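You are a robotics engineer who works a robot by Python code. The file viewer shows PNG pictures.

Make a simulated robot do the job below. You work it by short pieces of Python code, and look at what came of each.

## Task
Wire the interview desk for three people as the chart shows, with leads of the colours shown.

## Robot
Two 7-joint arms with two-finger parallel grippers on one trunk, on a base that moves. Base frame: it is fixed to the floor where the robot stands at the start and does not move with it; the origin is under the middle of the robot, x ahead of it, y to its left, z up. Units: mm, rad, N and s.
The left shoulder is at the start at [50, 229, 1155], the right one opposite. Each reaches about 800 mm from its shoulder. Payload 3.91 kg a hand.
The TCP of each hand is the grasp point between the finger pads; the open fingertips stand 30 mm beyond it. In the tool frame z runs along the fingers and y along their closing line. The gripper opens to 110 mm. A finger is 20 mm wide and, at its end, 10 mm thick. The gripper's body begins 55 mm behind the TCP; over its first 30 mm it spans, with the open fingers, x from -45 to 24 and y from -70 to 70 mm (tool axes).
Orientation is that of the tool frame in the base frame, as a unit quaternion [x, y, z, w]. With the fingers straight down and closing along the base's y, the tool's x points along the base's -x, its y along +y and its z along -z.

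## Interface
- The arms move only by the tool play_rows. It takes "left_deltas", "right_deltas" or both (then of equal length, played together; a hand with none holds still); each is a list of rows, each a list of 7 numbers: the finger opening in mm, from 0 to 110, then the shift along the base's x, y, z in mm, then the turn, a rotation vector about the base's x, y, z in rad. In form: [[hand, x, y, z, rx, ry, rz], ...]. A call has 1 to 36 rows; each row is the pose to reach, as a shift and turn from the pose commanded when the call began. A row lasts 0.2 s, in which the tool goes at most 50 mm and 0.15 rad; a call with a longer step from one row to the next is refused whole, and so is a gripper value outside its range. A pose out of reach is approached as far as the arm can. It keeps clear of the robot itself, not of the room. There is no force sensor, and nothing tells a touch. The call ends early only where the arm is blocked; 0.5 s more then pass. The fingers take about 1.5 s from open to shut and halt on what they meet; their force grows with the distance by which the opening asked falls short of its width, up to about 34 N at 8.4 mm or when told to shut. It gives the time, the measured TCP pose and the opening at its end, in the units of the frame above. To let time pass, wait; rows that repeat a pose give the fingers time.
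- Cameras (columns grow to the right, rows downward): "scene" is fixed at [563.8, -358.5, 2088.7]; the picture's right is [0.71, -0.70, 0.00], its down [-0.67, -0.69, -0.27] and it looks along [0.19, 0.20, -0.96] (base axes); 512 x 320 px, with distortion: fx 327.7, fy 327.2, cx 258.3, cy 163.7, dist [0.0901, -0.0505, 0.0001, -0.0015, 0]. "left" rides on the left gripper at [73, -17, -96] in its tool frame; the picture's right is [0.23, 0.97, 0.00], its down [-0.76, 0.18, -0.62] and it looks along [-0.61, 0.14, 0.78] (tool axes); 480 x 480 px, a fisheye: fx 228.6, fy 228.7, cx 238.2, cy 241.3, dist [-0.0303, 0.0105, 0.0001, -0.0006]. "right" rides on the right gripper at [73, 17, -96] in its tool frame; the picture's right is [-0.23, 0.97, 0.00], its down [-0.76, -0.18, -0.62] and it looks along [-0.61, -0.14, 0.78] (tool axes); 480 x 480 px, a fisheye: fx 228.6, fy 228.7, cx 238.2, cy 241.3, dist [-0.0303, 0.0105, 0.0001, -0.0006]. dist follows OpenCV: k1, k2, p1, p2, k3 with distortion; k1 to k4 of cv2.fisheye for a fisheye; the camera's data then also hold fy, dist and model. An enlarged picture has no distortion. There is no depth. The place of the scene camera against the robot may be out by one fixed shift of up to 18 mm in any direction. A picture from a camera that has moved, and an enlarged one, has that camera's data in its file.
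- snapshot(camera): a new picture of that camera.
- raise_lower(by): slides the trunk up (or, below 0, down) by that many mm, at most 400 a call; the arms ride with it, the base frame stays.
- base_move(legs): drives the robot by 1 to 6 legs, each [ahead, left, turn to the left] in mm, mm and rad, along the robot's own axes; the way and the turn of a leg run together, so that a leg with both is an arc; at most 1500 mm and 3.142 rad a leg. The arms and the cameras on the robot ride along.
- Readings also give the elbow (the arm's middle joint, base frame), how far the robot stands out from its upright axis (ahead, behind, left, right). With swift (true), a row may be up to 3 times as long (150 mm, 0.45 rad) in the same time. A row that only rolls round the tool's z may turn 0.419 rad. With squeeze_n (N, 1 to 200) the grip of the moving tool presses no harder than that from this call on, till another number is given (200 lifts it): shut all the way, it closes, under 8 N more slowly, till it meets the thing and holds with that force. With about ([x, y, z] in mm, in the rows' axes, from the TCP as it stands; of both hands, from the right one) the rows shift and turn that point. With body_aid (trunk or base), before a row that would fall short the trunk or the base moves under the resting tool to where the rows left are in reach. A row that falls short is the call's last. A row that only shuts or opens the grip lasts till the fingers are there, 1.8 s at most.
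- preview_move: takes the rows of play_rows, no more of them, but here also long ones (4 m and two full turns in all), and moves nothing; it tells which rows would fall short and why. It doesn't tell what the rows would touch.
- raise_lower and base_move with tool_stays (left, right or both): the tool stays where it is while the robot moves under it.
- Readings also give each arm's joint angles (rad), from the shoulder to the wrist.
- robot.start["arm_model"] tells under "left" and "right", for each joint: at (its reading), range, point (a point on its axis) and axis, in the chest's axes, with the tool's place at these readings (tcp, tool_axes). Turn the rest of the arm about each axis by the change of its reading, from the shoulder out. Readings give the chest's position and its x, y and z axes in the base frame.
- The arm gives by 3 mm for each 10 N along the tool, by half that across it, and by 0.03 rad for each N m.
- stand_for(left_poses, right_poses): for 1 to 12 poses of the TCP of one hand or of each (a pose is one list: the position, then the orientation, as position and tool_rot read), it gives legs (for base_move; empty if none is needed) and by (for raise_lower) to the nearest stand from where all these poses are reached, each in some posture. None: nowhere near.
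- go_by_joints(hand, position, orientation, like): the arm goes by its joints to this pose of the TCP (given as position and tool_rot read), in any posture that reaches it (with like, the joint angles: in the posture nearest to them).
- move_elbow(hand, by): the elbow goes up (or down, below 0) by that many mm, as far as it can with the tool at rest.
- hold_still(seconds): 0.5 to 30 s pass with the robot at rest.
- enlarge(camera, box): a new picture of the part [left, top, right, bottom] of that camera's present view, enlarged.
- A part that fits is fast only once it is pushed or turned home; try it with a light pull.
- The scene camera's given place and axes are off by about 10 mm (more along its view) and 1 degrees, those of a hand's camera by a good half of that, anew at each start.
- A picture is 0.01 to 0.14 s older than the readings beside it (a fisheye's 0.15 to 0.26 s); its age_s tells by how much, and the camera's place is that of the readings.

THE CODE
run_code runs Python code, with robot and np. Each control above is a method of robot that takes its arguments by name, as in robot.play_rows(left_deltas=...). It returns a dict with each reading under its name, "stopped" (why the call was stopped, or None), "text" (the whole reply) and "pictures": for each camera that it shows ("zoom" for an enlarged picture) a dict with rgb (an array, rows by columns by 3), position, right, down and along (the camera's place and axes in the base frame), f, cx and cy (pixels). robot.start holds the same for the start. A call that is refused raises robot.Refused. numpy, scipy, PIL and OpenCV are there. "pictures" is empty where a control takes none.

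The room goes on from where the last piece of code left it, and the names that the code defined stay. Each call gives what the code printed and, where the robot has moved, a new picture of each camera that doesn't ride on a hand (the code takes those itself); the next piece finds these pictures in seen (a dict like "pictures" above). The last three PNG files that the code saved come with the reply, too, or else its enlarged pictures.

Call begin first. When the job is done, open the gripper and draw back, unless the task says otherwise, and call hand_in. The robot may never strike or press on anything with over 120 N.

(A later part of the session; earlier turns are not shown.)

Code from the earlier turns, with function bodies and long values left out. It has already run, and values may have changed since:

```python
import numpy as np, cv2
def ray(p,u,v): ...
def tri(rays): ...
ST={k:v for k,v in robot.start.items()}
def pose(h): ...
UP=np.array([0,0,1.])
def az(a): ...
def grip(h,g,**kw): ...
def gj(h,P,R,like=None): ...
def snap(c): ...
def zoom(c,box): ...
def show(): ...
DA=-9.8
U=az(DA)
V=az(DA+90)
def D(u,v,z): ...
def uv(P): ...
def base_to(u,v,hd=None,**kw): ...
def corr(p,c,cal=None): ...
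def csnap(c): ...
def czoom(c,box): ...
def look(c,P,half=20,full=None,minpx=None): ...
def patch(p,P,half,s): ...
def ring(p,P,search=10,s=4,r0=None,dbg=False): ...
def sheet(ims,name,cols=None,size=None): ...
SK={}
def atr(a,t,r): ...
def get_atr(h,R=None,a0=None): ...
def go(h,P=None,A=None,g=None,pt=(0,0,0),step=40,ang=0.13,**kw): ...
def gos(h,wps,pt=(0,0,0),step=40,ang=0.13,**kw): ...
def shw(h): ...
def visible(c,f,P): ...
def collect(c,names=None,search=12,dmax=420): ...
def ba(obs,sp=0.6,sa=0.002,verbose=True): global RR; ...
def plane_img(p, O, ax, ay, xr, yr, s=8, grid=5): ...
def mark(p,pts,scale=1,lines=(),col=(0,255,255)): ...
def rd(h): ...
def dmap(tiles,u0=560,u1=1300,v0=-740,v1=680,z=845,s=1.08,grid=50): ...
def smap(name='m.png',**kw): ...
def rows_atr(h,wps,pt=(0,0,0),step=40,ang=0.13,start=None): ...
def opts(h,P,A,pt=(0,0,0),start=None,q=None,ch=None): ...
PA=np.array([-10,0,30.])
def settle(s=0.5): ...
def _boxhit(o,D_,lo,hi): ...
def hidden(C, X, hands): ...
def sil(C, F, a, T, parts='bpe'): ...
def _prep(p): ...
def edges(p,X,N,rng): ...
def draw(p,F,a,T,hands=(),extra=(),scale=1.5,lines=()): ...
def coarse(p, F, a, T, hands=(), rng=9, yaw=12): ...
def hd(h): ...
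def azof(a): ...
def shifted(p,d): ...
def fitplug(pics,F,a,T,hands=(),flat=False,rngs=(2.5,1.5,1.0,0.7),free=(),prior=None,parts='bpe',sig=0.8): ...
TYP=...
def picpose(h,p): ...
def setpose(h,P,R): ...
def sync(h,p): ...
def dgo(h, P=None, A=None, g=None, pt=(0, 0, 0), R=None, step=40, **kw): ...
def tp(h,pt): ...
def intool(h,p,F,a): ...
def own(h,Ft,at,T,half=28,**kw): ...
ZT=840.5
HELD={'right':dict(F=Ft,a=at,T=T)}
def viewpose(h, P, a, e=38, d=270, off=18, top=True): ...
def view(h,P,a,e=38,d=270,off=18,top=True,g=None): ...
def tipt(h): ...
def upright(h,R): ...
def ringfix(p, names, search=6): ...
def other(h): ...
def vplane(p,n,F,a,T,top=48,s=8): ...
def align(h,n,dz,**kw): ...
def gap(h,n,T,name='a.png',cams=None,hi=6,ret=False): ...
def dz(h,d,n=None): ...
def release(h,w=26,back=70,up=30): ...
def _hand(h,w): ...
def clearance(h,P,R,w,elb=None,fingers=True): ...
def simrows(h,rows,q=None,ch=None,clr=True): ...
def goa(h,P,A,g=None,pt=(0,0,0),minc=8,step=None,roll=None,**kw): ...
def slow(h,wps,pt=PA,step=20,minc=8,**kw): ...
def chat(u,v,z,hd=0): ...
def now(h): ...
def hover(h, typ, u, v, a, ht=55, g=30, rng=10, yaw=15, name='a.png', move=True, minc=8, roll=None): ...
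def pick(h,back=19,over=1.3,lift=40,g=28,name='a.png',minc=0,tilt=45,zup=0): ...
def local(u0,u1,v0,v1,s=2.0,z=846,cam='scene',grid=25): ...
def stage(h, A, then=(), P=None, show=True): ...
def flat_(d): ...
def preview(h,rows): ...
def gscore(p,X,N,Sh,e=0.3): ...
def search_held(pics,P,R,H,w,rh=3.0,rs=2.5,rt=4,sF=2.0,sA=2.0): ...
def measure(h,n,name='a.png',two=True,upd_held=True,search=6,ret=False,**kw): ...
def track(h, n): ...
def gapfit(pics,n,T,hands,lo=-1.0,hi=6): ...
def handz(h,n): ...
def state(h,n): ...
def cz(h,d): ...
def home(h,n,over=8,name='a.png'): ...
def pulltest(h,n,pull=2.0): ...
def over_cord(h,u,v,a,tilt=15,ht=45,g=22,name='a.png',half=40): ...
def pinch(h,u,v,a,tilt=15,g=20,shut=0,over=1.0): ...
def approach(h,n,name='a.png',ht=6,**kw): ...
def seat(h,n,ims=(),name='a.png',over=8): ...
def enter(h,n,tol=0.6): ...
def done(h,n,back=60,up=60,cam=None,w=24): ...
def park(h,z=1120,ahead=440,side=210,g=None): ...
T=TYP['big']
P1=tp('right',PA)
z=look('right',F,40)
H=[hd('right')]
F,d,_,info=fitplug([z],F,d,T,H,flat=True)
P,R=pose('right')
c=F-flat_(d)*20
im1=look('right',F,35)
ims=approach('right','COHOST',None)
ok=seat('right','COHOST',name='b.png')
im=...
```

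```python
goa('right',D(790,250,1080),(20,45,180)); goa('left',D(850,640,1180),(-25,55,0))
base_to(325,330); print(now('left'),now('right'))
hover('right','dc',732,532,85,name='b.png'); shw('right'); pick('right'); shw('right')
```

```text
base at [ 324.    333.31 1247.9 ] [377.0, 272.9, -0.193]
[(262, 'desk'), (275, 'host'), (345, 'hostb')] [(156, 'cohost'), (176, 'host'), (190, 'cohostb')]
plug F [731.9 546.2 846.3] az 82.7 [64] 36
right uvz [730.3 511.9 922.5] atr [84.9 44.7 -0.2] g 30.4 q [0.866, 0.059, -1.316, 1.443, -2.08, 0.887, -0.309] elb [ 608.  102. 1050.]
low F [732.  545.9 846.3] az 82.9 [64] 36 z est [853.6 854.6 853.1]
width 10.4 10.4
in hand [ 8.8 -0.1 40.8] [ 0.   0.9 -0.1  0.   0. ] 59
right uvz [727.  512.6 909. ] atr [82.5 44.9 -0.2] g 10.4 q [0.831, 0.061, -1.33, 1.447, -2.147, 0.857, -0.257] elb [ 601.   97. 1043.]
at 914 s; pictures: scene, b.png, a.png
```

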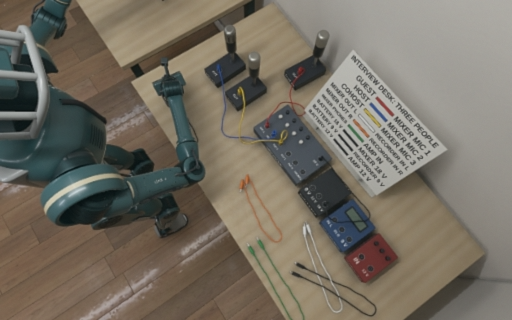

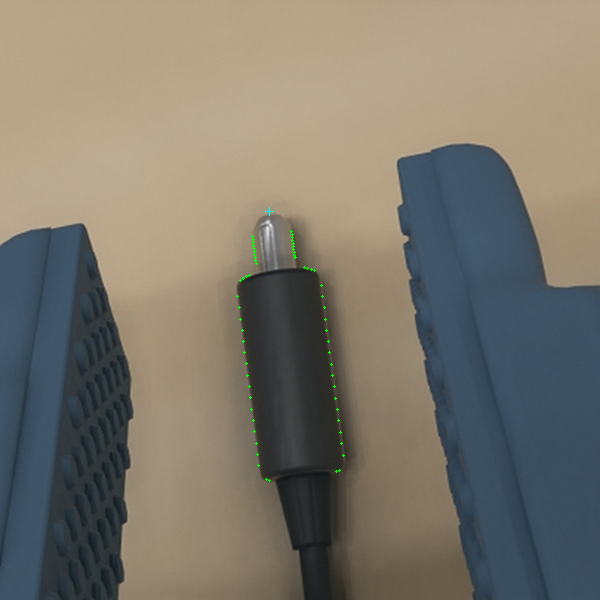

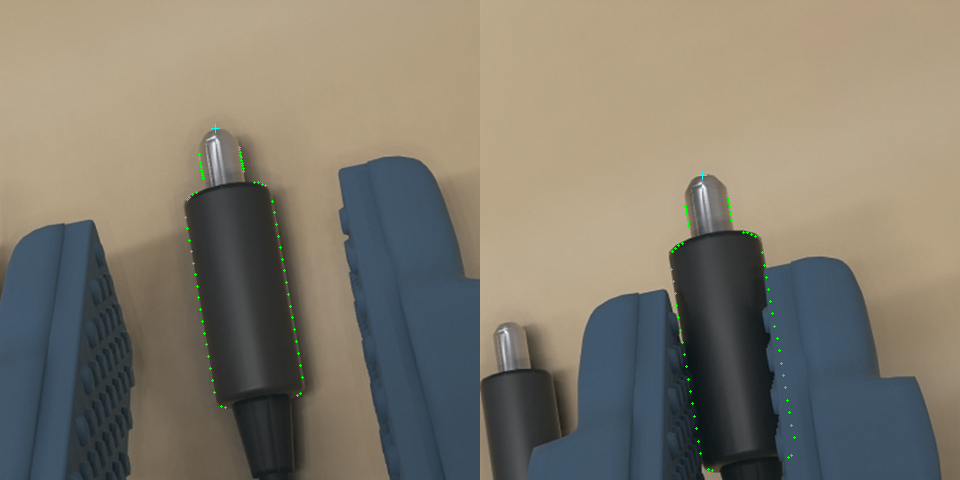

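```python
slow('right',[((735,450,1030),(75,50,0)),((740,270,1150),(60,60,0))],step=12); settle(); shw('right')
base_to(335,-40); print(now('left'),now('right')); shw('right')
local(600,1000,-300,620,1.2,grid=50).save('a.png')
```

```text
right uvz [ 730.1  253.3 1172.8] atr [60.1 60.2 -0. ] g 10.5 q [0.892, 0.895, -0.719, 2.327, -1.85, 1.012, 0.162] elb [ 531. -136. 1132.]
base at [ 335.19  -35.26 1247.7 ] [326.0, -94.0, -0.191]
[(134, 'host'), (136, 'cohost'), (236, 'desk')] [(230, 'desk'), (237, 'rwall'), (284, 'batt')]
right uvz [ 740.8 -115.8 1170.9] atr [60.3 60.1 -0.1] g 10.5 q [0.892, 0.895, -0.719, 2.327, -1.85, 1.012, 0.162] elb [ 544. -501. 1132.]
at 926 s; pictures: scene, a.png
```

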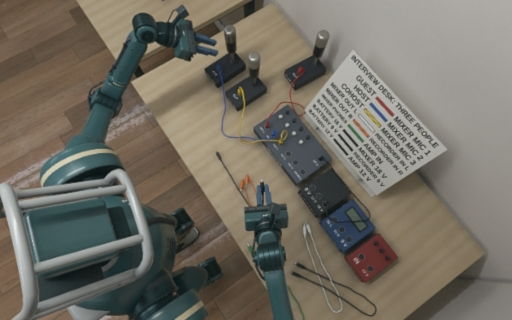

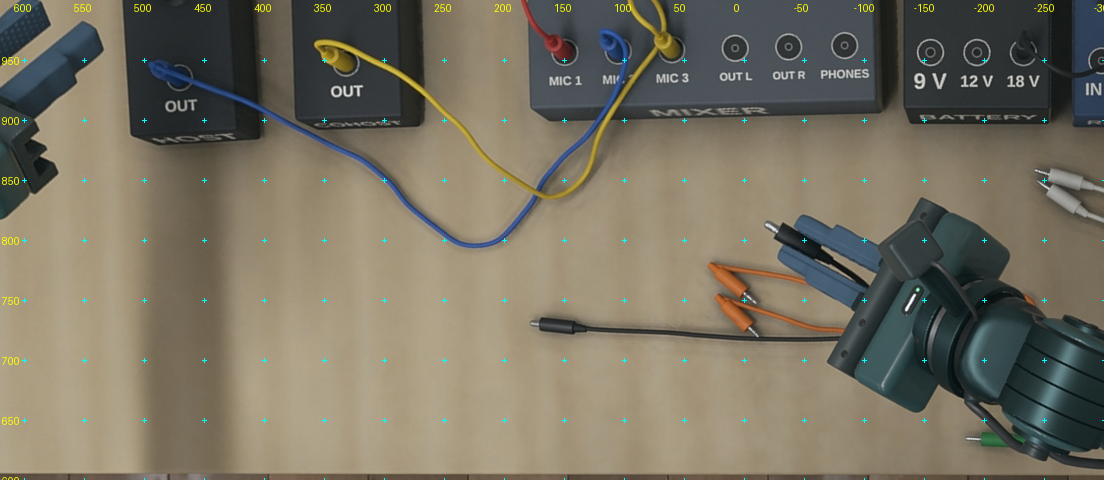

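```python
slow('right',[((800,-110,1200),(45,60,0)),((890,-140,1170),(30,55,0))],step=15)
goa('right',SK['B9']+UP*150-U*10,(5,45,180),pt=PA,step=20)
goa('right',SK['B9']+UP*30,(5,45,180),pt=tipt('right'),step=15); shw('right')
goa('left',D(820,150,1130),(-55,65,0))
view('left',SK['B9']+UP*10,-72,e=38,d=280); settle(); print(now('left'))
HELD['right']['F']+=np.array([-.5,0,.5])
ims=approach('right','B9',None); sheet(ims+[snap('left')],'a.png')
```

```text
right uvz [ 920.4 -160.3  972.9] atr [  5.1  45.2 180.2] g 10.5 q [1.36, 0.583, -1.745, 1.67, -2.587, 0.998, -1.766] elb [ 643. -422. 1192.]
[(68, 'mixer'), (92, 'desk'), (97, 'knobs')]
B9 tip [-0.98 -0.07 12.12] lean [ 2.3 -0.5] Ft [ 8.8 -0.1 41. ] h,s,y,th,ph [ 1.4  0.1  0.1 -2.5 -0.5] 83 [(array([-0.5, -0.1,  1.3]), [('B9', 90, 0.02)]), (array([ 1.1,  2. , -0. ]), [('B9', 90, 0.01)])]
at 942 s; pictures: scene, a.png
```

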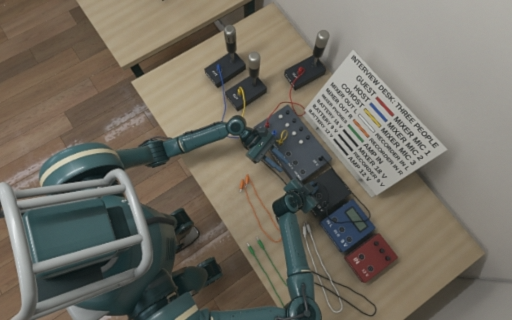

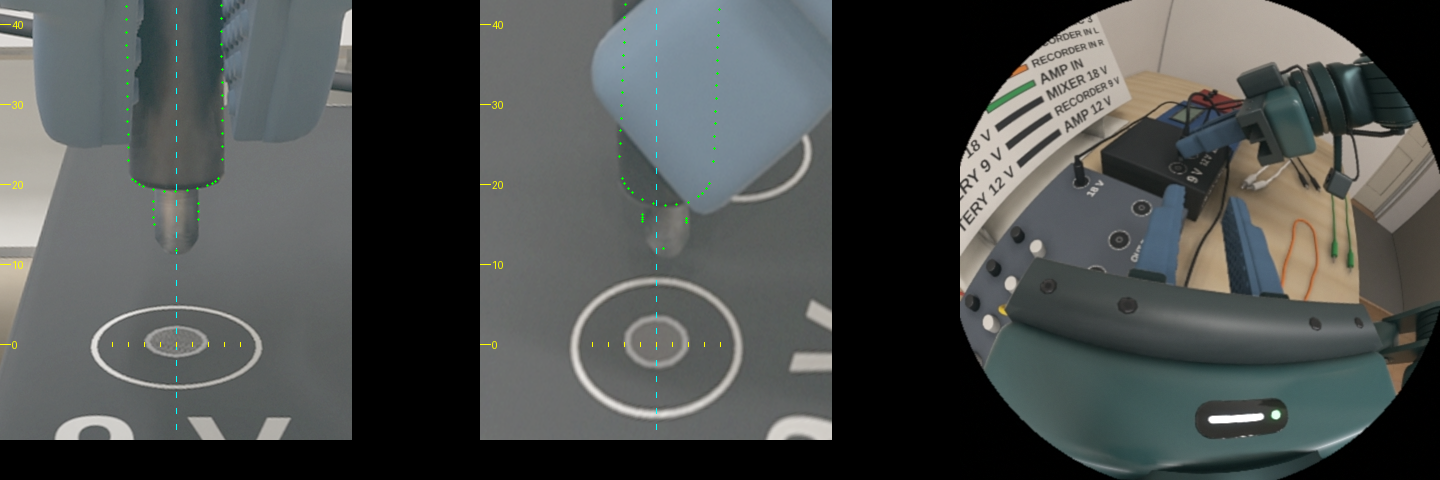

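```python
HELD['right']['a']=np.array([.7071,0,.7071])
ims=measure('right','B9',None,ret=True,rt=0,sF=1.3)
ok=seat('right','B9',ims,name='b.png')
if ok:
    im=done('right','B9'); park('left'); goa('right',D(800,-400,1100),(10,50,180)); settle()
    local(600,1100,-560,300,1.3,grid=50).save('a.png')
```

```text
B9 tip [-1.12 -0.06 11.87] lean [-0.2 -0.3] Ft [ 8.8 -0.1 41.3] h,s,y,th,ph [-0.2  0.2 -0.1  0.   0. ] 78 [(array([-0.4, -0.2,  1.2]), [('B9', 90, 0.02)]), (array([1.1, 2.1, 0. ]), [('B9', 90, 0.01)])]
B9 tip [ 0.7  -0.02  1.4 ] lean [ 0.3 -0.3] Ft [ 8.8 -0.1 41.3] h,s,y,th,ph [ 0.   0.  -0.1  0.   0. ] 53 [(array([-0.9,  1.4, -0.2]), [('B9', 82, 0.02)])]
B9 tip [0.63 0.03 2.79] lean [ 0.2 -0.1] Ft [ 8.7 -0.1 41.2] h,s,y,th,ph [ 0.  -0.1 -0.1  0.   0. ] 56 [(array([-1. ,  1.3,  0.2]), [('B9', 84, 0.02)])]
B9 tip [ 0.38 -0.    2.6 ] lean [ 0.2 -0.1] Ft [ 8.8 -0.1 41.3] h,s,y,th,ph [ 0.   0.1 -0.1  0.   0. ] 56 [(array([-1.1,  1.4,  0.3]), [('B9', 83, 0.03)])]
B9 tip [ 1.27  0.04 -3.19] lean [ 0.7 -0.1] Ft [ 8.8 -0.1 41.3] h,s,y,th,ph [ 0.   0.1 -0.1  0.   0. ] 57 [(array([ 0.6, -0.6, -0.9]), [('B9', 82, 0.04)])]
entered -3.2
B9 cmd -5.0 hand 1.0 gap 1.35
B9 cmd -8.0 hand -0.1 gap -0.1
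B9 cmd 1.9 hand -0.0 gap 0.35
pull ok True
B9 after release (-0.4, [-0.4]) [-1.  -0.1  1. ]
at 970 s; pictures: scene, b.png, a.png
```

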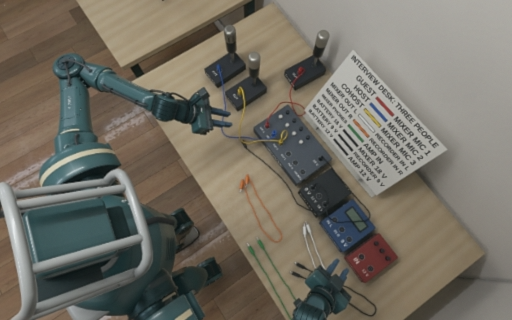

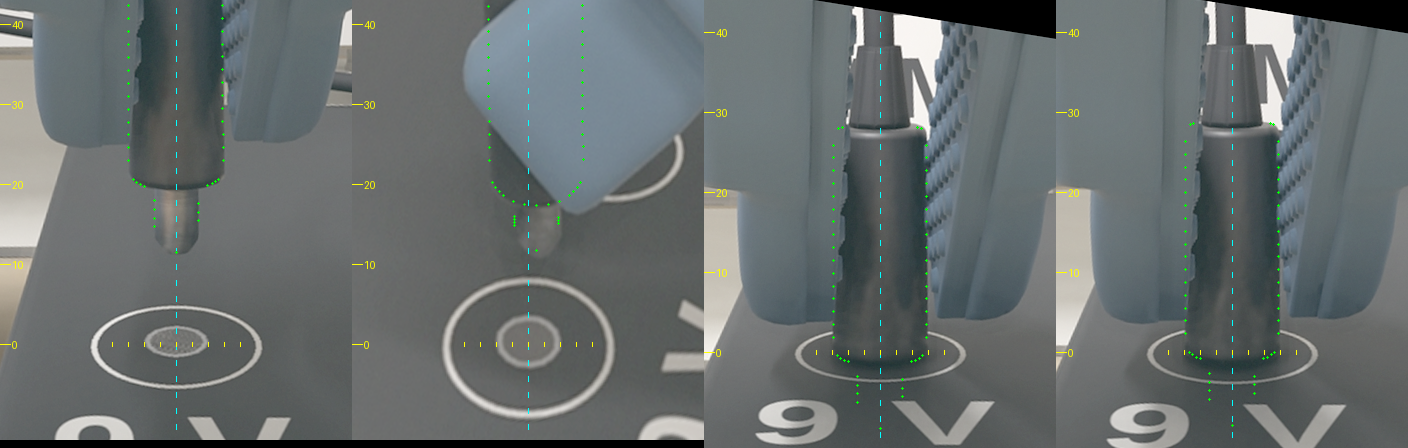

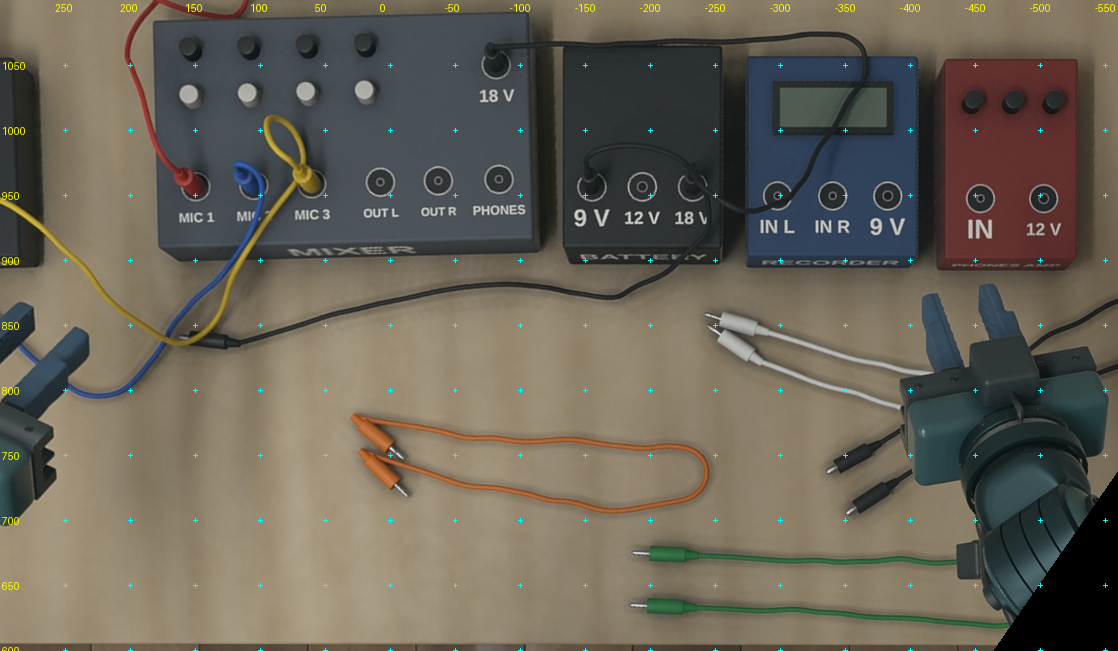

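```python
over_cord('right',855,50,103,g=18,ht=50); shw('right'); print(now('right'))
```

```text
right uvz [854.6  53.3 924.4] atr [102.4  14.8  -0.6] g 17.3 q [1.379, -0.103, -1.765, 0.848, -1.393, 1.147, -0.909] elb [ 683. -216. 1184.]
[(22, 'mixer'), (92, 'knobs'), (126, 'desk')]
at 976 s; pictures: scene, a.png
```

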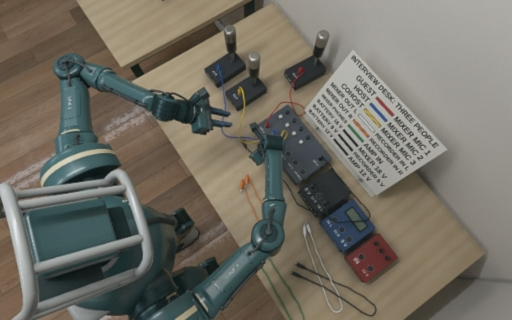

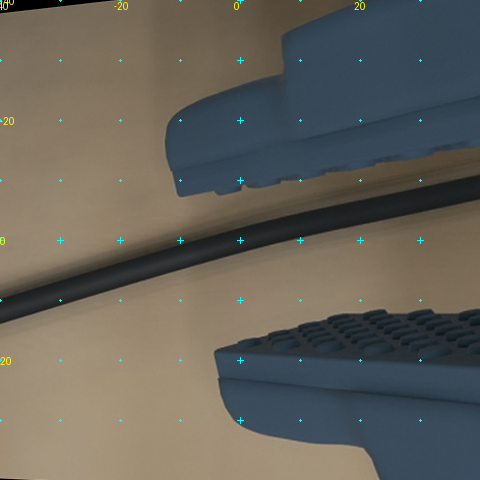

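```python
pinch('right',855,50,104,g=16,shut=1)
dgo('right',D(840,-10,ZT+8),(100,15,0),pt=PA,step=6); dgo('right',D(812,-50,ZT+8),(85,15,0),pt=PA,step=6); dz('right',-6); grip('right',18); dz('right',70,5); settle()
im=plane_img(look('right',D(810,50,ZT+5),80),D(810,50,ZT+6),-V,-U,(-80,80),(-70,70),3.5,10); im.save('a.png')
```

```text
pinch 2.5 2.5
at 987 s; pictures: scene, a.png
```

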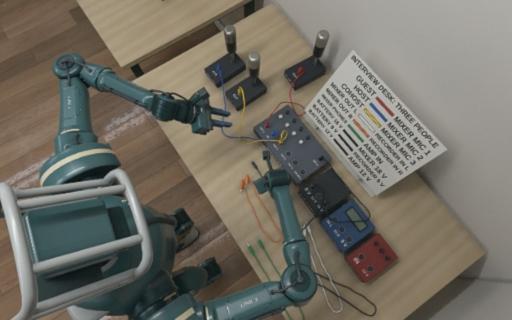

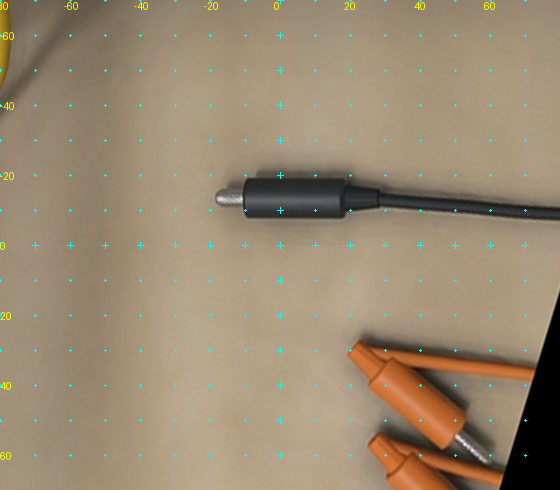

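```python
hover('right','dc',823,46,90,g=26,name=None); pick('right',g=24,name='b.png'); shw('right')
goa('right',D(850,-60,1120),(60,55,0),pt=PA,step=20)
goa('right',D(1030,-260,1260),(20,65,180),pt=PA,step=20); shw('right')
goa('right',D(1085,-400,1090),(5,50,180),pt=PA,step=15); settle(); im=look('left',D(980,-280,950),190)
goa('right',SK['R9']+UP*70+U*30,(5,45,180),pt=tipt('right'),step=15); settle()
sheet([im,look('left',D(980,-280,950),190),snap('right')],'a.png')
```

```text
plug F [823.9  60.7 846.3] az 89.8 [63] 38
low F [823.1  60.4 846.3] az 90.0 [64] 36 z est [853.6 853.2 852.8]
width 10.6 10.5
in hand [ 8.6 -0.1 40.6] [ 0.   0.6 -0.1  0.   0. ] 57
right uvz [825.   28.  907.3] atr [90.2 45.   0.1] g 10.5 q [1.138, 0.298, -1.585, 1.272, -1.314, 0.719, -0.916] elb [ 652. -342. 1122.]
right uvz [1000.7 -271.3 1260.2] atr [ 19.8  65.1 179.6] g 10.5 q [1.923, 0.85, -1.789, 1.508, -1.822, 0.569, -2.616] elb [ 583. -487. 1318.]
at 1010 s; pictures: scene, b.png, a.png
```

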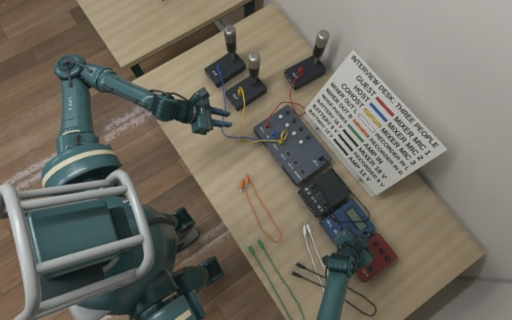

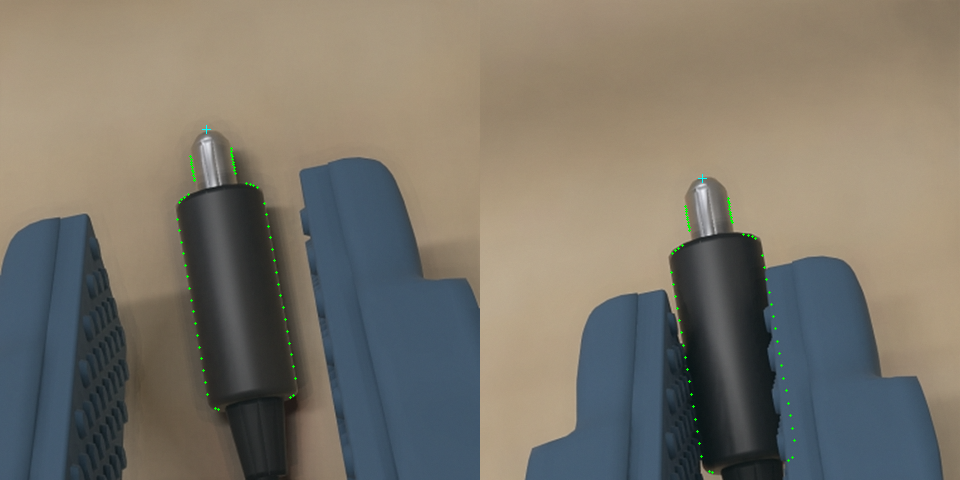

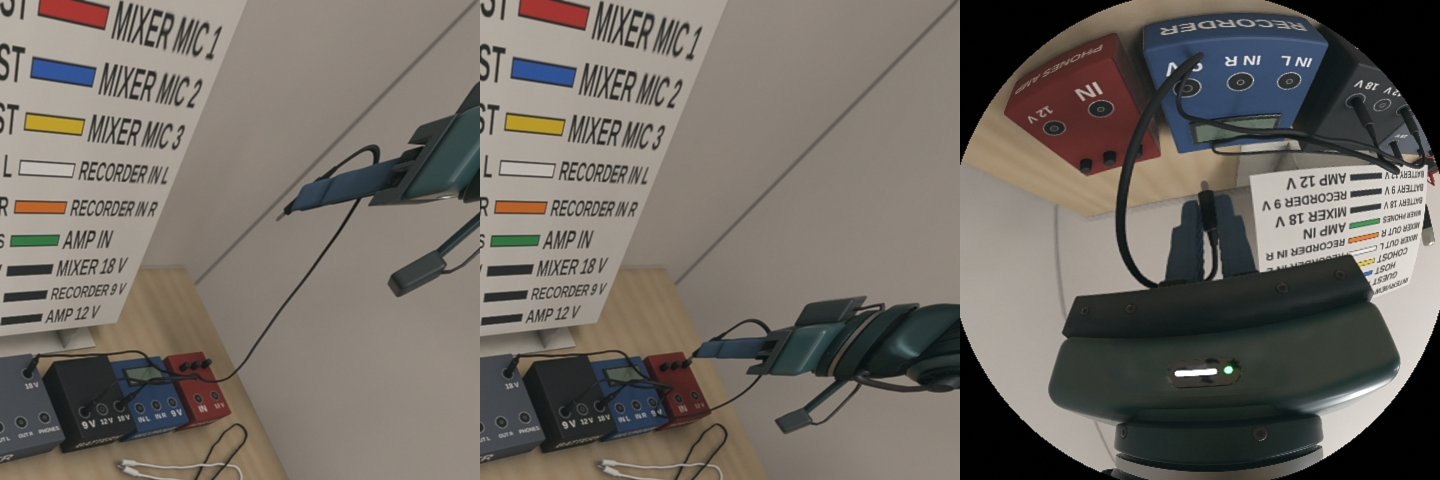

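```python
goa('right',SK['R9']+UP*45+V*30+U*5,(5,45,180),pt=tipt('right'),step=10)
view('left',SK['R9']+UP*10,-62,e=42,d=290); settle(); print(now('left'))
sheet([look('left',SK['R9']+UP*25,80),look('right',SK['R9']+UP*15,70)],'a.png',size=600)
```

```text
[(70, 'batt'), (84, 'rec'), (89, 'mixer')]
at 1015 s; pictures: scene, a.png
```

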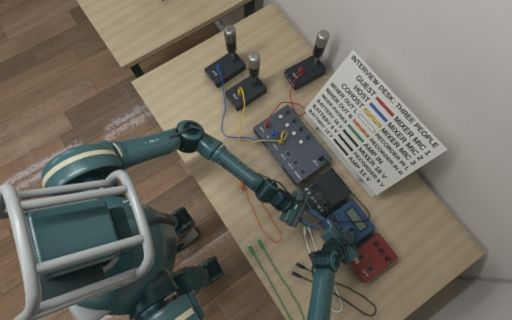

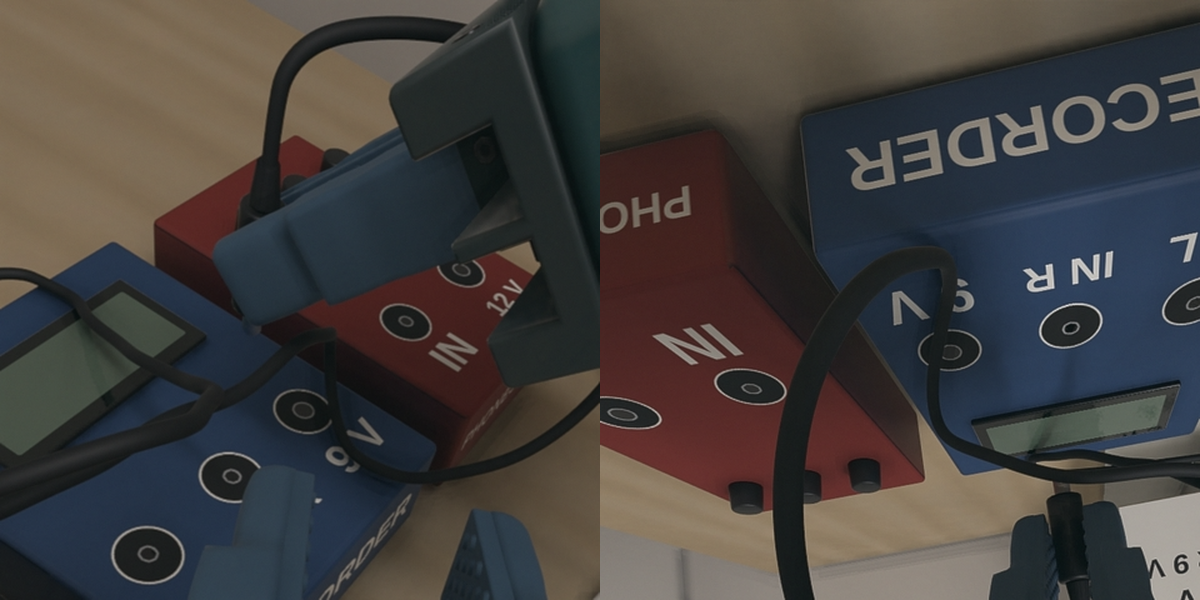

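```python
zl=look('left',SK['R9']+UP*25,80); zr=look('right',SK['R9']+UP*15,70); k=0.8
Lp=np.array([(0,485),(100,445),(200,405),(250,380),(300,340),(328,335),(333,380),(338,430),(380,475),(450,478),(530,450),(598,385)])*k
Rp=np.array([(598,472),(520,474),(460,472),(400,458),(350,440),(335,410),(333,370),(340,320),(346,270),(325,255),(270,275),(220,340),(190,450),(195,598)])*k
def dens(P): return np.concatenate([np.linspace(a,b,12) for a,b in zip(P[:-1],P[1:])])
RL=[ray(zl,*q) for q in dens(Lp)]
for q in Rp:
    rr=ray(zr,*q); c=[tri([rr,l]) for l in RL]; c=[(x[1][0],x[0]) for x in c]; e=np.array([x[0] for x in c])
    idx=[i for i in range(len(e)) if e[i]<1.5 and (i==0 or e[i]<=e[i-1]) and (i==len(e)-1 or e[i]<e[i+1])]
    print((q/k).round(),[uv(c[i][1]-SK['R9']).round().tolist() for i in idx])
```

```text
[598. 472.] [[-10.0, 70.0, 59.0], [-40.0, 61.0, 70.0], [-83.0, 48.0, 85.0]]
[520. 474.] [[-11.0, 47.0, 56.0], [-30.0, 45.0, 63.0], [-83.0, 38.0, 83.0]]
[460. 472.] [[-8.0, 30.0, 51.0], [-10.0, 29.0, 53.0], [-20.0, 30.0, 56.0], [-84.0, 29.0, 82.0]]
[400. 458.] [[-5.0, 12.0, 42.0], [-11.0, 13.0, 44.0], [-84.0, 21.0, 78.0]]
[350. 440.] [[-0.0, -4.0, 30.0], [-3.0, -3.0, 31.0], [-84.0, 14.0, 74.0]]
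[335. 410.] [[16.0, -11.0, 9.0], [-3.0, -7.0, 21.0], [-83.0, 12.0, 68.0]]
[333. 370.] [[36.0, -14.0, -20.0], [31.0, -13.0, -16.0], [-9.0, -4.0, 11.0], [-81.0, 12.0, 60.0]]
[340. 320.] [[89.0, -18.0, -84.0], [-19.0, 2.0, 3.0], [-77.0, 14.0, 48.0], [-78.0, 14.0, 50.0]]
[346. 270.] [[208.0, -31.0, -223.0], [-55.0, 12.0, 20.0], [-61.0, 13.0, 25.0]]
[325. 255.] [[255.0, -56.0, -286.0], [-60.0, 9.0, 20.0]]
[270. 275.] [[167.0, -80.0, -194.0], [-15.0, -19.0, -21.0], [-74.0, 2.0, 35.0], [-77.0, 3.0, 40.0]]
[220. 340.] [[59.0, -72.0, -63.0], [16.0, -51.0, -27.0], [15.0, -51.0, -27.0], [-81.0, -5.0, 51.0]]
[190. 450.] []
[195. 598.] []
at 1015 s; pictures: 2030_zoom.png, 2032_zoom.png
```

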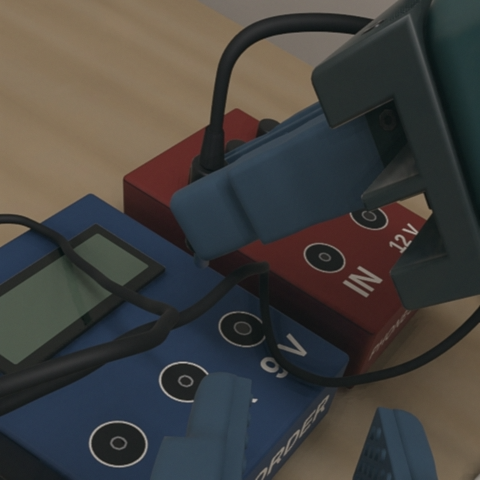

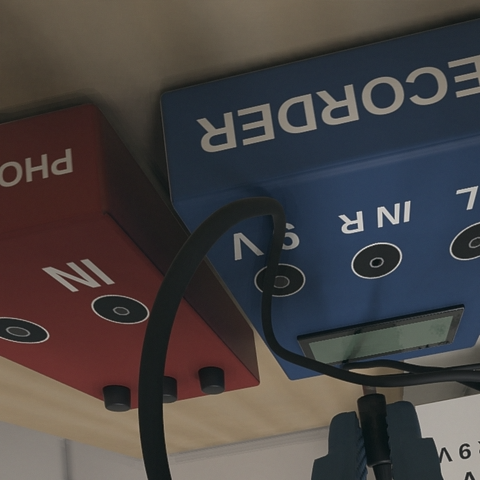

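```python
S9=SK['R9']
goa('right',S9+UP*110+U*30-V*40,(50,45,180),pt=tipt('right'),step=12)
goa('right',S9+UP*30+U*10-V*10,(50,45,180),pt=tipt('right'),step=10); settle(); shw('right'); print(now('right'))
sheet([look('left',S9+UP*25,90),look('right',S9+UP*15,70)],'a.png',size=600)
```

```text
Traceback (most recent call last):
  File "code131", line 3, in <module>
    goa('right',S9+UP*110+U*30-V*40,(50,45,180),pt=tipt('right'),step=12)
    ~~~^^^^^^^^^^^^^^^^^^^^^^^^^^^^^^^^^^^^^^^^^^^^^^^^^^^^^^^^^^^^^^^^^^
RuntimeError: no way: [(180, (69.8, 0.03, array([ 1.96,  0.94, -2.54,  1.58, -1.81,  0.11, -2.7 ]), array([ 561., -512., 1299.]), 0.56, (71, 'rec')))]
at 1015 s; pictures: none, as the robot has not moved
```

```python
HELD['right']['F']+=np.array([-.2,0,.2])
z=look('right',SK['AIN'],30); sync('right',z); z2,d,rs=ringfix(z,['AIN']); print(d); P,R=pose('right'); setpose('right',P+d,R)
R=upright('right',R)
for p in [(35,25,45),(38,5,25),(32,0,5),(0,0,5)]:
    dgo('right',S9+D(*p),pt=tipt('right'),R=R,step=6)
settle(); sheet([look('left',S9+UP*15,60),look('right',S9+UP*12,45)],'a.png',size=600)
```

```text
[-0.38 -0.37  1.05]
at 1021 s; pictures: scene, a.png
```

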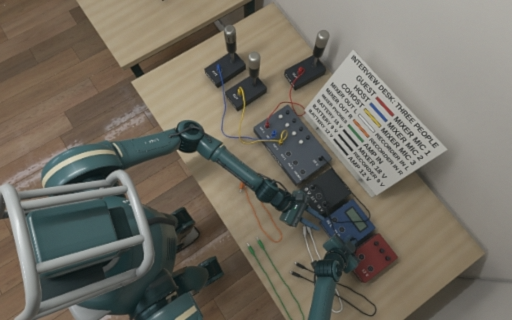

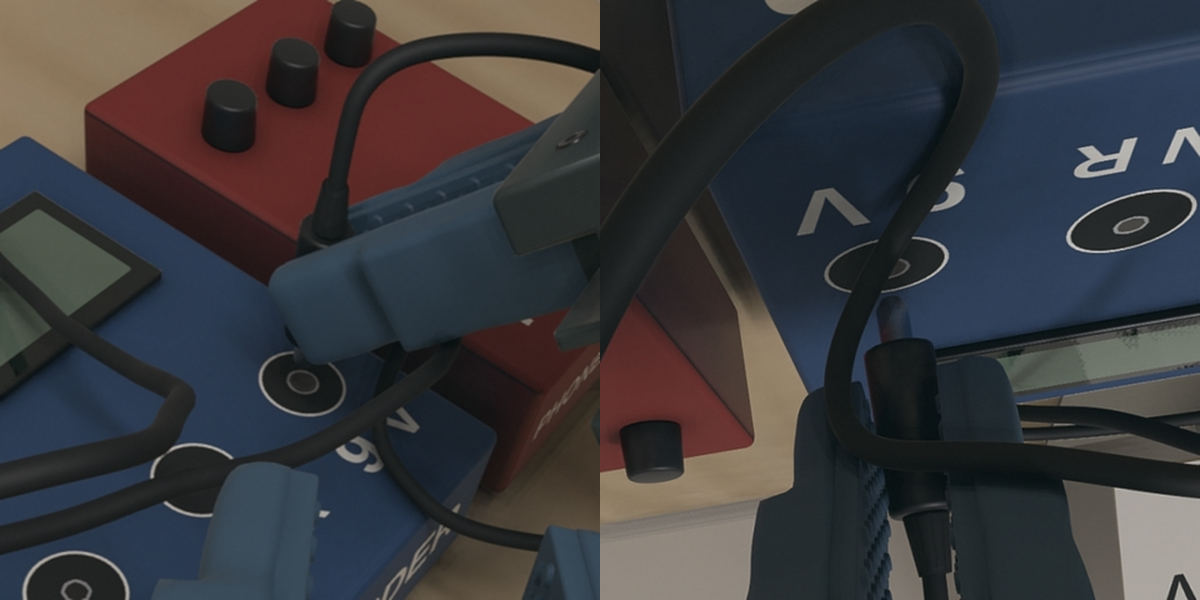

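```python
ims=measure('right','R9',None,ret=True,rt=0,sF=1.0)
ok=seat('right','R9',ims,name='a.png')
```

```text
R9 tip [ 0.84 -0.26  4.98] lean [-0.  -0.2] Ft [ 8.5 -0.1 40.9] h,s,y,th,ph [ 0.   0.2 -0.1  0.   0. ] 71 [(array([-0.8, -0.2, -0.4]), [('R9', 74, 0.02)]), (array([-0.3,  1.1,  0.3]), [('R9', 76, 0.01)])]
R9 tip [-0.31 -0.54  1.87] lean [-0.1 -0.2] Ft [ 8.5 -0.1 40.9] h,s,y,th,ph [ 0.  -0.1 -0.1  0.   0. ] 54 [(array([-0.9,  0.7, -0.6]), [('R9', 64, 0.01)])]
R9 tip [-0.44  0.99  1.87] lean [-0.1 -0.1] Ft [ 8.5 -0.1 40.9] h,s,y,th,ph [ 0.  -0.1 -0.1  0.   0. ] 54 [(array([-0.1, -0.2, -0.3]), [('R9', 64, 0.02)])]
R9 tip [-0.4   0.91  1.9 ] lean [-0.1 -0.1] Ft [ 8.5 -0.1 40.9] h,s,y,th,ph [ 0.  -0.1 -0.1  0.   0. ] 54 [(array([-0.1, -0.1, -0.4]), [('R9', 64, 0.02)])]
R9 tip [-0.19 -0.38  1.99] lean [-0.1 -0.2] Ft [ 8.5 -0.1 40.9] h,s,y,th,ph [ 0.  -0.1 -0.1  0.   0. ] 55 [(array([ 0. , -1.6, -0.6]), [('R9', 64, 0.01)])]
R9 tip [ 0.35 -0.03 -3.12] lean [ 0.2 -0.2] Ft [ 8.7 -0.1 41.1] h,s,y,th,ph [ 0.   0.2 -0.1  0.   0. ] 51 [(array([ 0.1,  0.7, -0.4]), [('R9', 57, 0.01)])]
entered -3.1
R9 cmd -5.0 hand 0.9 gap 0.95
R9 cmd -8.0 hand -0.4 gap -0.4
R9 cmd 1.6 hand None gap -0.75
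pull ok False
at 1033 s; pictures: scene, a.png
```

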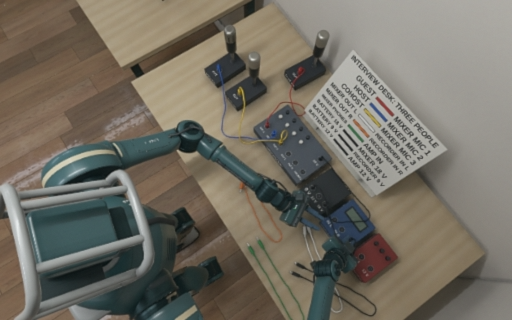

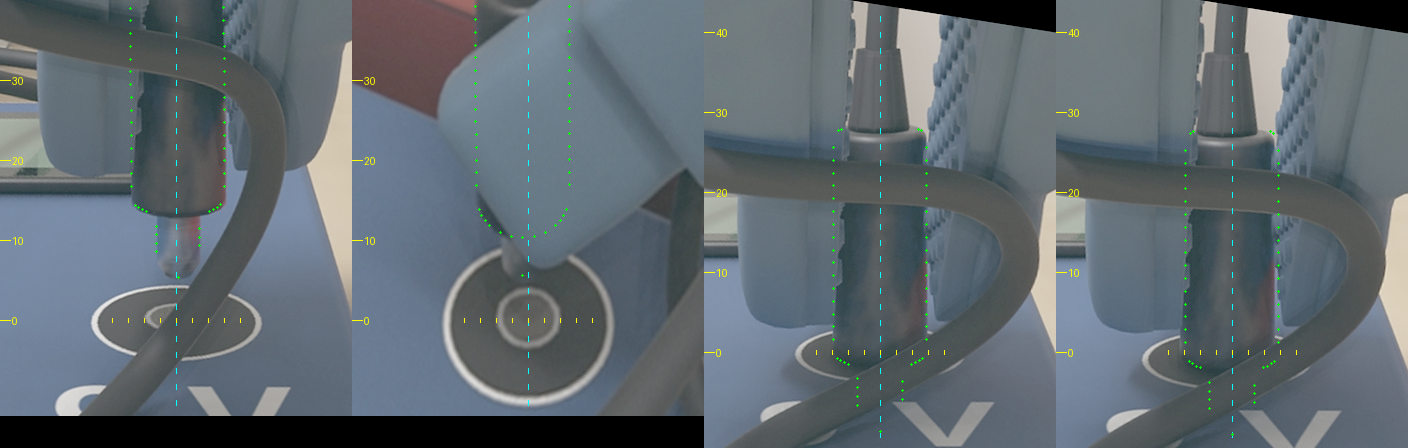

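```python
im=done('right','R9',cam='left',back=80,up=70); park('left'); goa('right',D(760,-520,1110),(0,50,180)); settle()
local(600,1130,-680,100,1.4,grid=50).save('a.png'); im.save('b.png')
```

```text
R9 after release (-0.35, [-0.35]) [-0.2  0.5 -0.1]
at 1042 s; pictures: scene, a.png, b.png
```

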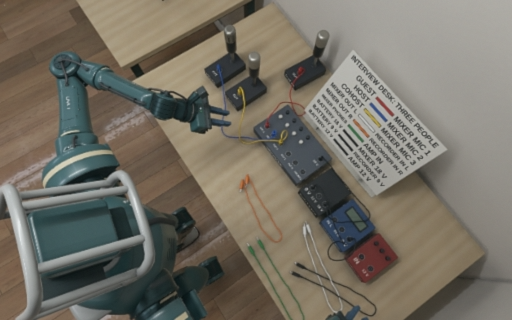

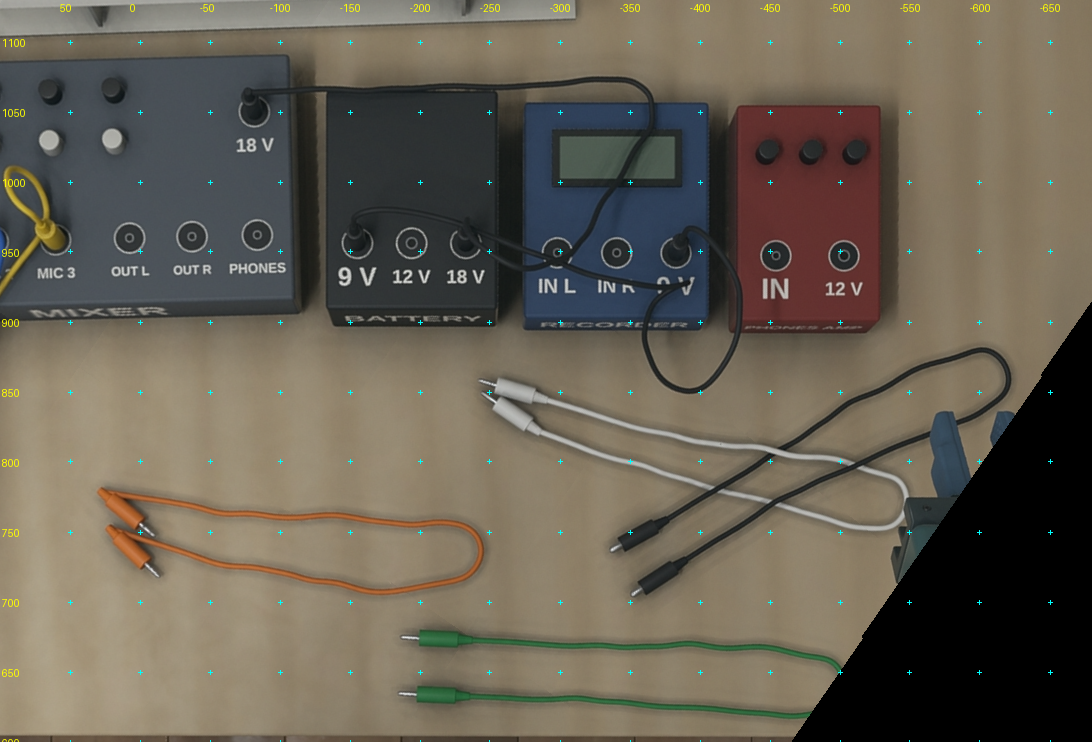

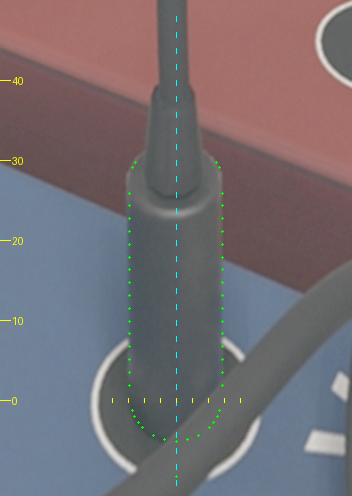

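```python
goa('right',D(780,-430,1100),(30,45,0)); base_to(345,-130); print(now('right'))
c=D(720,-375,ZT+55); o=opts('right',c,(122,45,0),PA)[0]; print(o[0],o[1])
hover('right','dc',717,-370,122,g=26,name='b.png'); shw('right'); print(now('right')); pick('right',g=24); shw('right')
```

```text
base at [ 346.24 -132.09 1237.7 ] [317.4, -190.7, -0.184]
[(63, 'rwall'), (204, 'amp'), (231, 'rec')]
0 (0.0, 0.53, array([ 1.06,  1.04, -1.44,  1.54, -1.02,  1.39, -1.83]), array([ 541., -622., 1155.]), 0.21, (66, 'rwall'))
plug F [ 708.6 -358.   846.3] az 122.7 [55] 44
right uvz [ 724.5 -385.3  926. ] atr [122.1  45.1   0.1] g 25.8 q [1.342, 1.035, -1.826, 1.553, -0.855, 1.265, -1.908] elb [ 557. -621. 1195.]
[(87, 'amp'), (87, 'rec'), (95, 'desk')]
low F [ 708.6 -357.6  846.3] az 123.2 [57] 32 z est [853.8 853.5 853.2]
width 10.3 10.3
in hand [ 8.7  0.5 40.7] [0.  0.8 0.5 0.  0. ] 63
right uvz [ 728.4 -385.6  906.2] atr [123.6  45.2  -0. ] g 10.3 q [1.307, 0.99, -1.84, 1.482, -0.85, 1.267, -1.976] elb [ 568. -614. 1186.]
at 1058 s; pictures: scene, b.png, a.png
```

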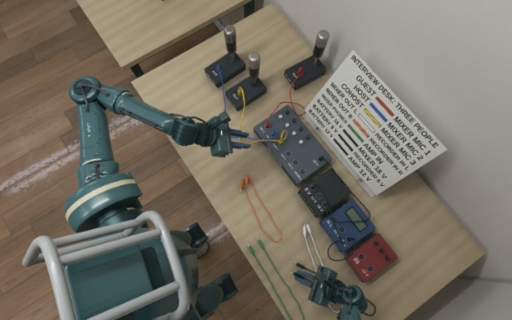

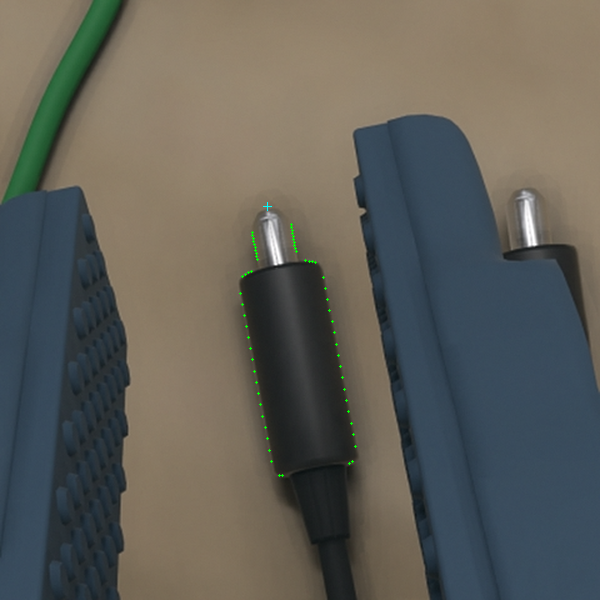

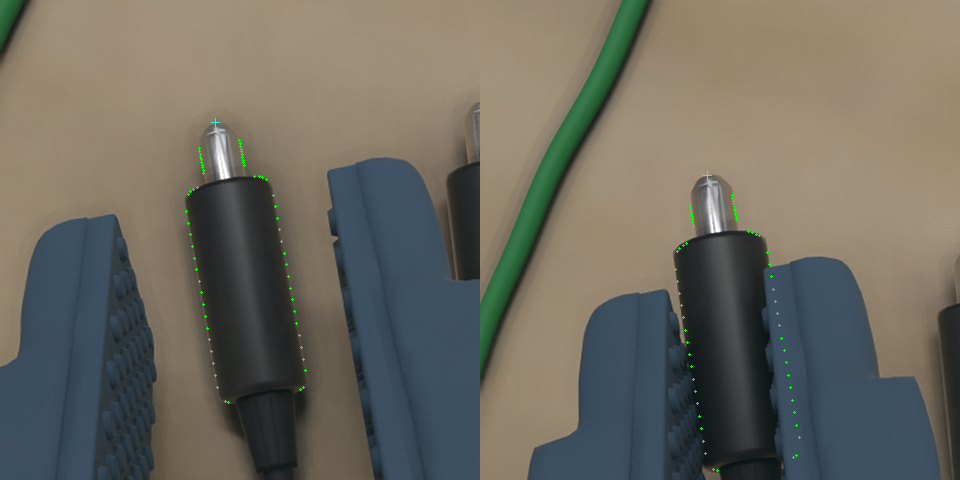

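```python
goa('left',D(800,-120,1060),(-70,70,0))
slow('right',[((790,-460,1030),(75,50,0)),((930,-580,1130),(20,60,0))],step=14); settle(); ims=[look('left',D(820,-450,880),210)]; shw('right')
slow('right',[((1020,-600,1290),(5,80,0))],step=9); settle(); ims+=[look('left',D(820,-450,880),210)]; shw('right'); print(now('right'))
sheet(ims,'a.png',size=600)
```

```text
right uvz [ 912.7 -586.6 1155.7] atr [20.1 59.7  0. ] g 10.3 q [1.616, 1.401, -1.6, 1.557, -1.225, 0.578, -0.393] elb [ 460. -667. 1245.]
right uvz [ 990.6 -602.2 1305.4] atr [ 4.8 80.3  0.2] g 10.3 q [1.803, 1.211, -1.587, 1.391, -1.749, 0.391, 0.227] elb [ 510. -646. 1274.]
[(92, 'rwall'), (282, 'wall'), (339, 'chart')]
at 1072 s; pictures: scene, a.png
```

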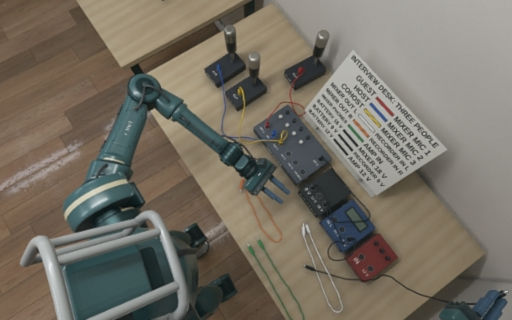

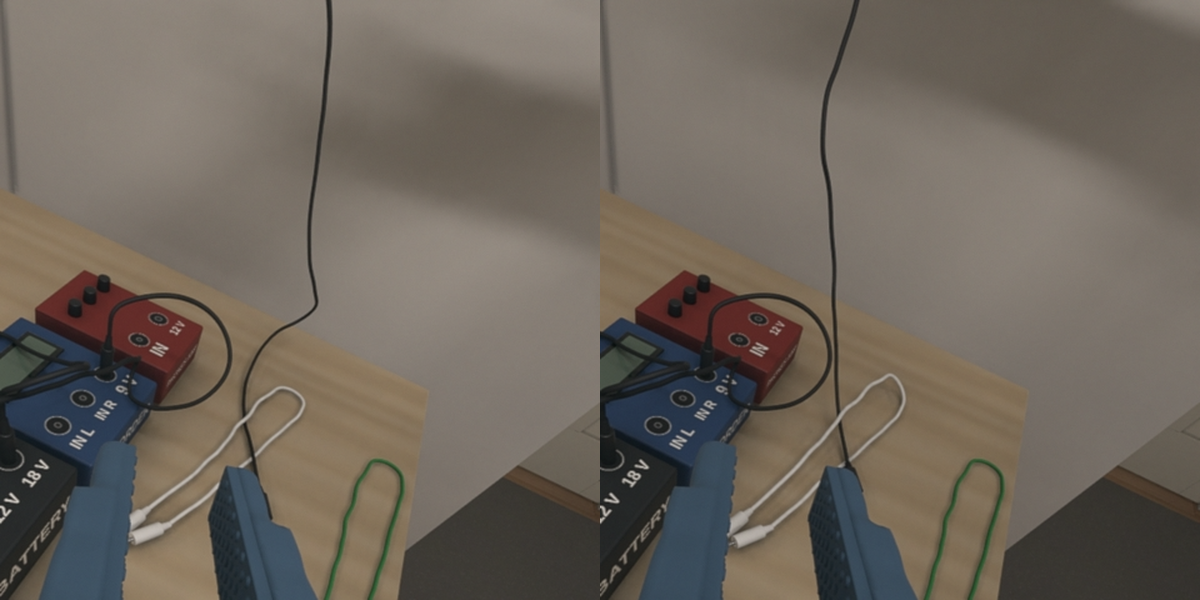

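```python
slow('right',[((930,-660,1350),(-5,88,0))],step=6); settle(); ims=[look('left',D(820,-470,870),150)]
slow('right',[((880,-640,1420),(-5,92,0))],step=5); settle(); ims+=[look('left',D(820,-500,880),150)]; shw('right'); print(now('right'))
sheet(ims,'a.png',size=600)
```

```text
right uvz [ 850.4 -639.5 1429.3] atr [-5.1 92.  -0.3] g 10.3 q [1.932, 1.538, -1.349, 1.78, -2.065, 0.627, 0.525] elb [ 411. -673. 1258.]
[(65, 'rwall'), (422, 'wall'), (465, 'desk')]
at 1081 s; pictures: scene, a.png
```

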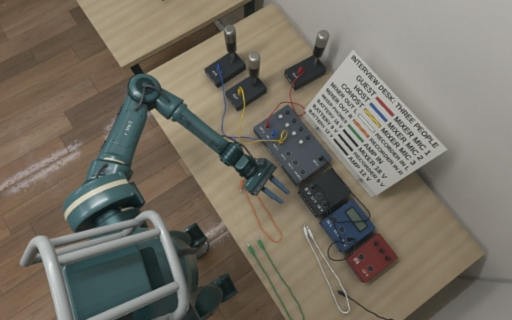

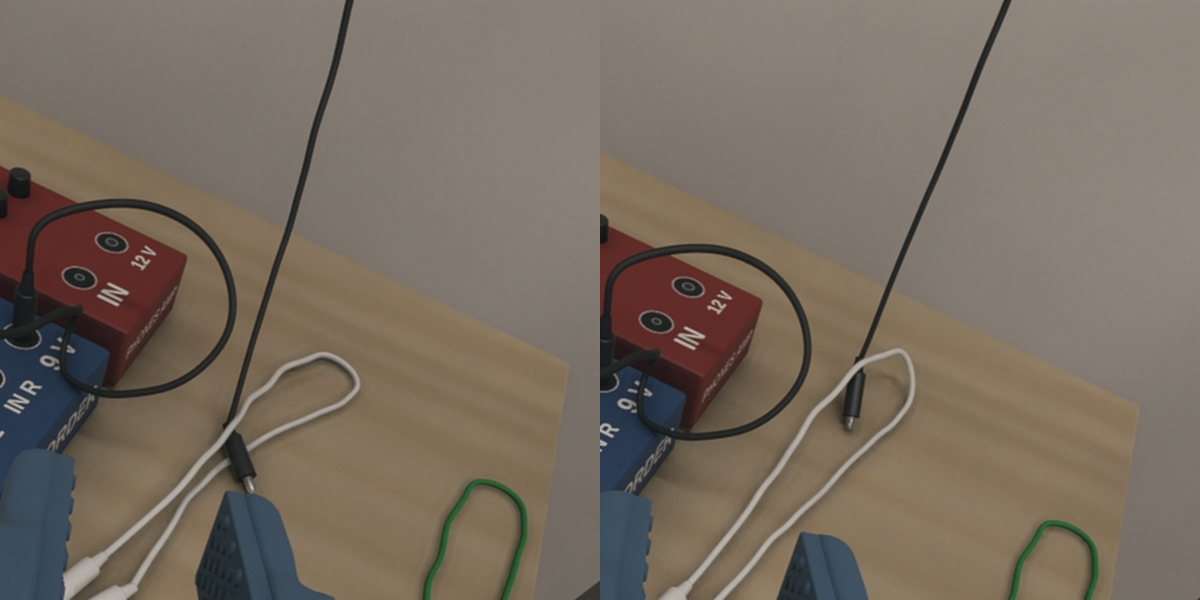

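```python
slow('right',[((890,-630,1460),(-5,95,0))],step=5); settle(); ims=[look('left',D(830,-540,890),150)]
slow('right',[((880,-610,1505),(-5,98,0))],step=5); settle(1); ims+=[look('left',D(830,-540,900),150)]
sheet(ims,'a.png',size=560)
```

```text
at 1088 s; pictures: scene, a.png
```

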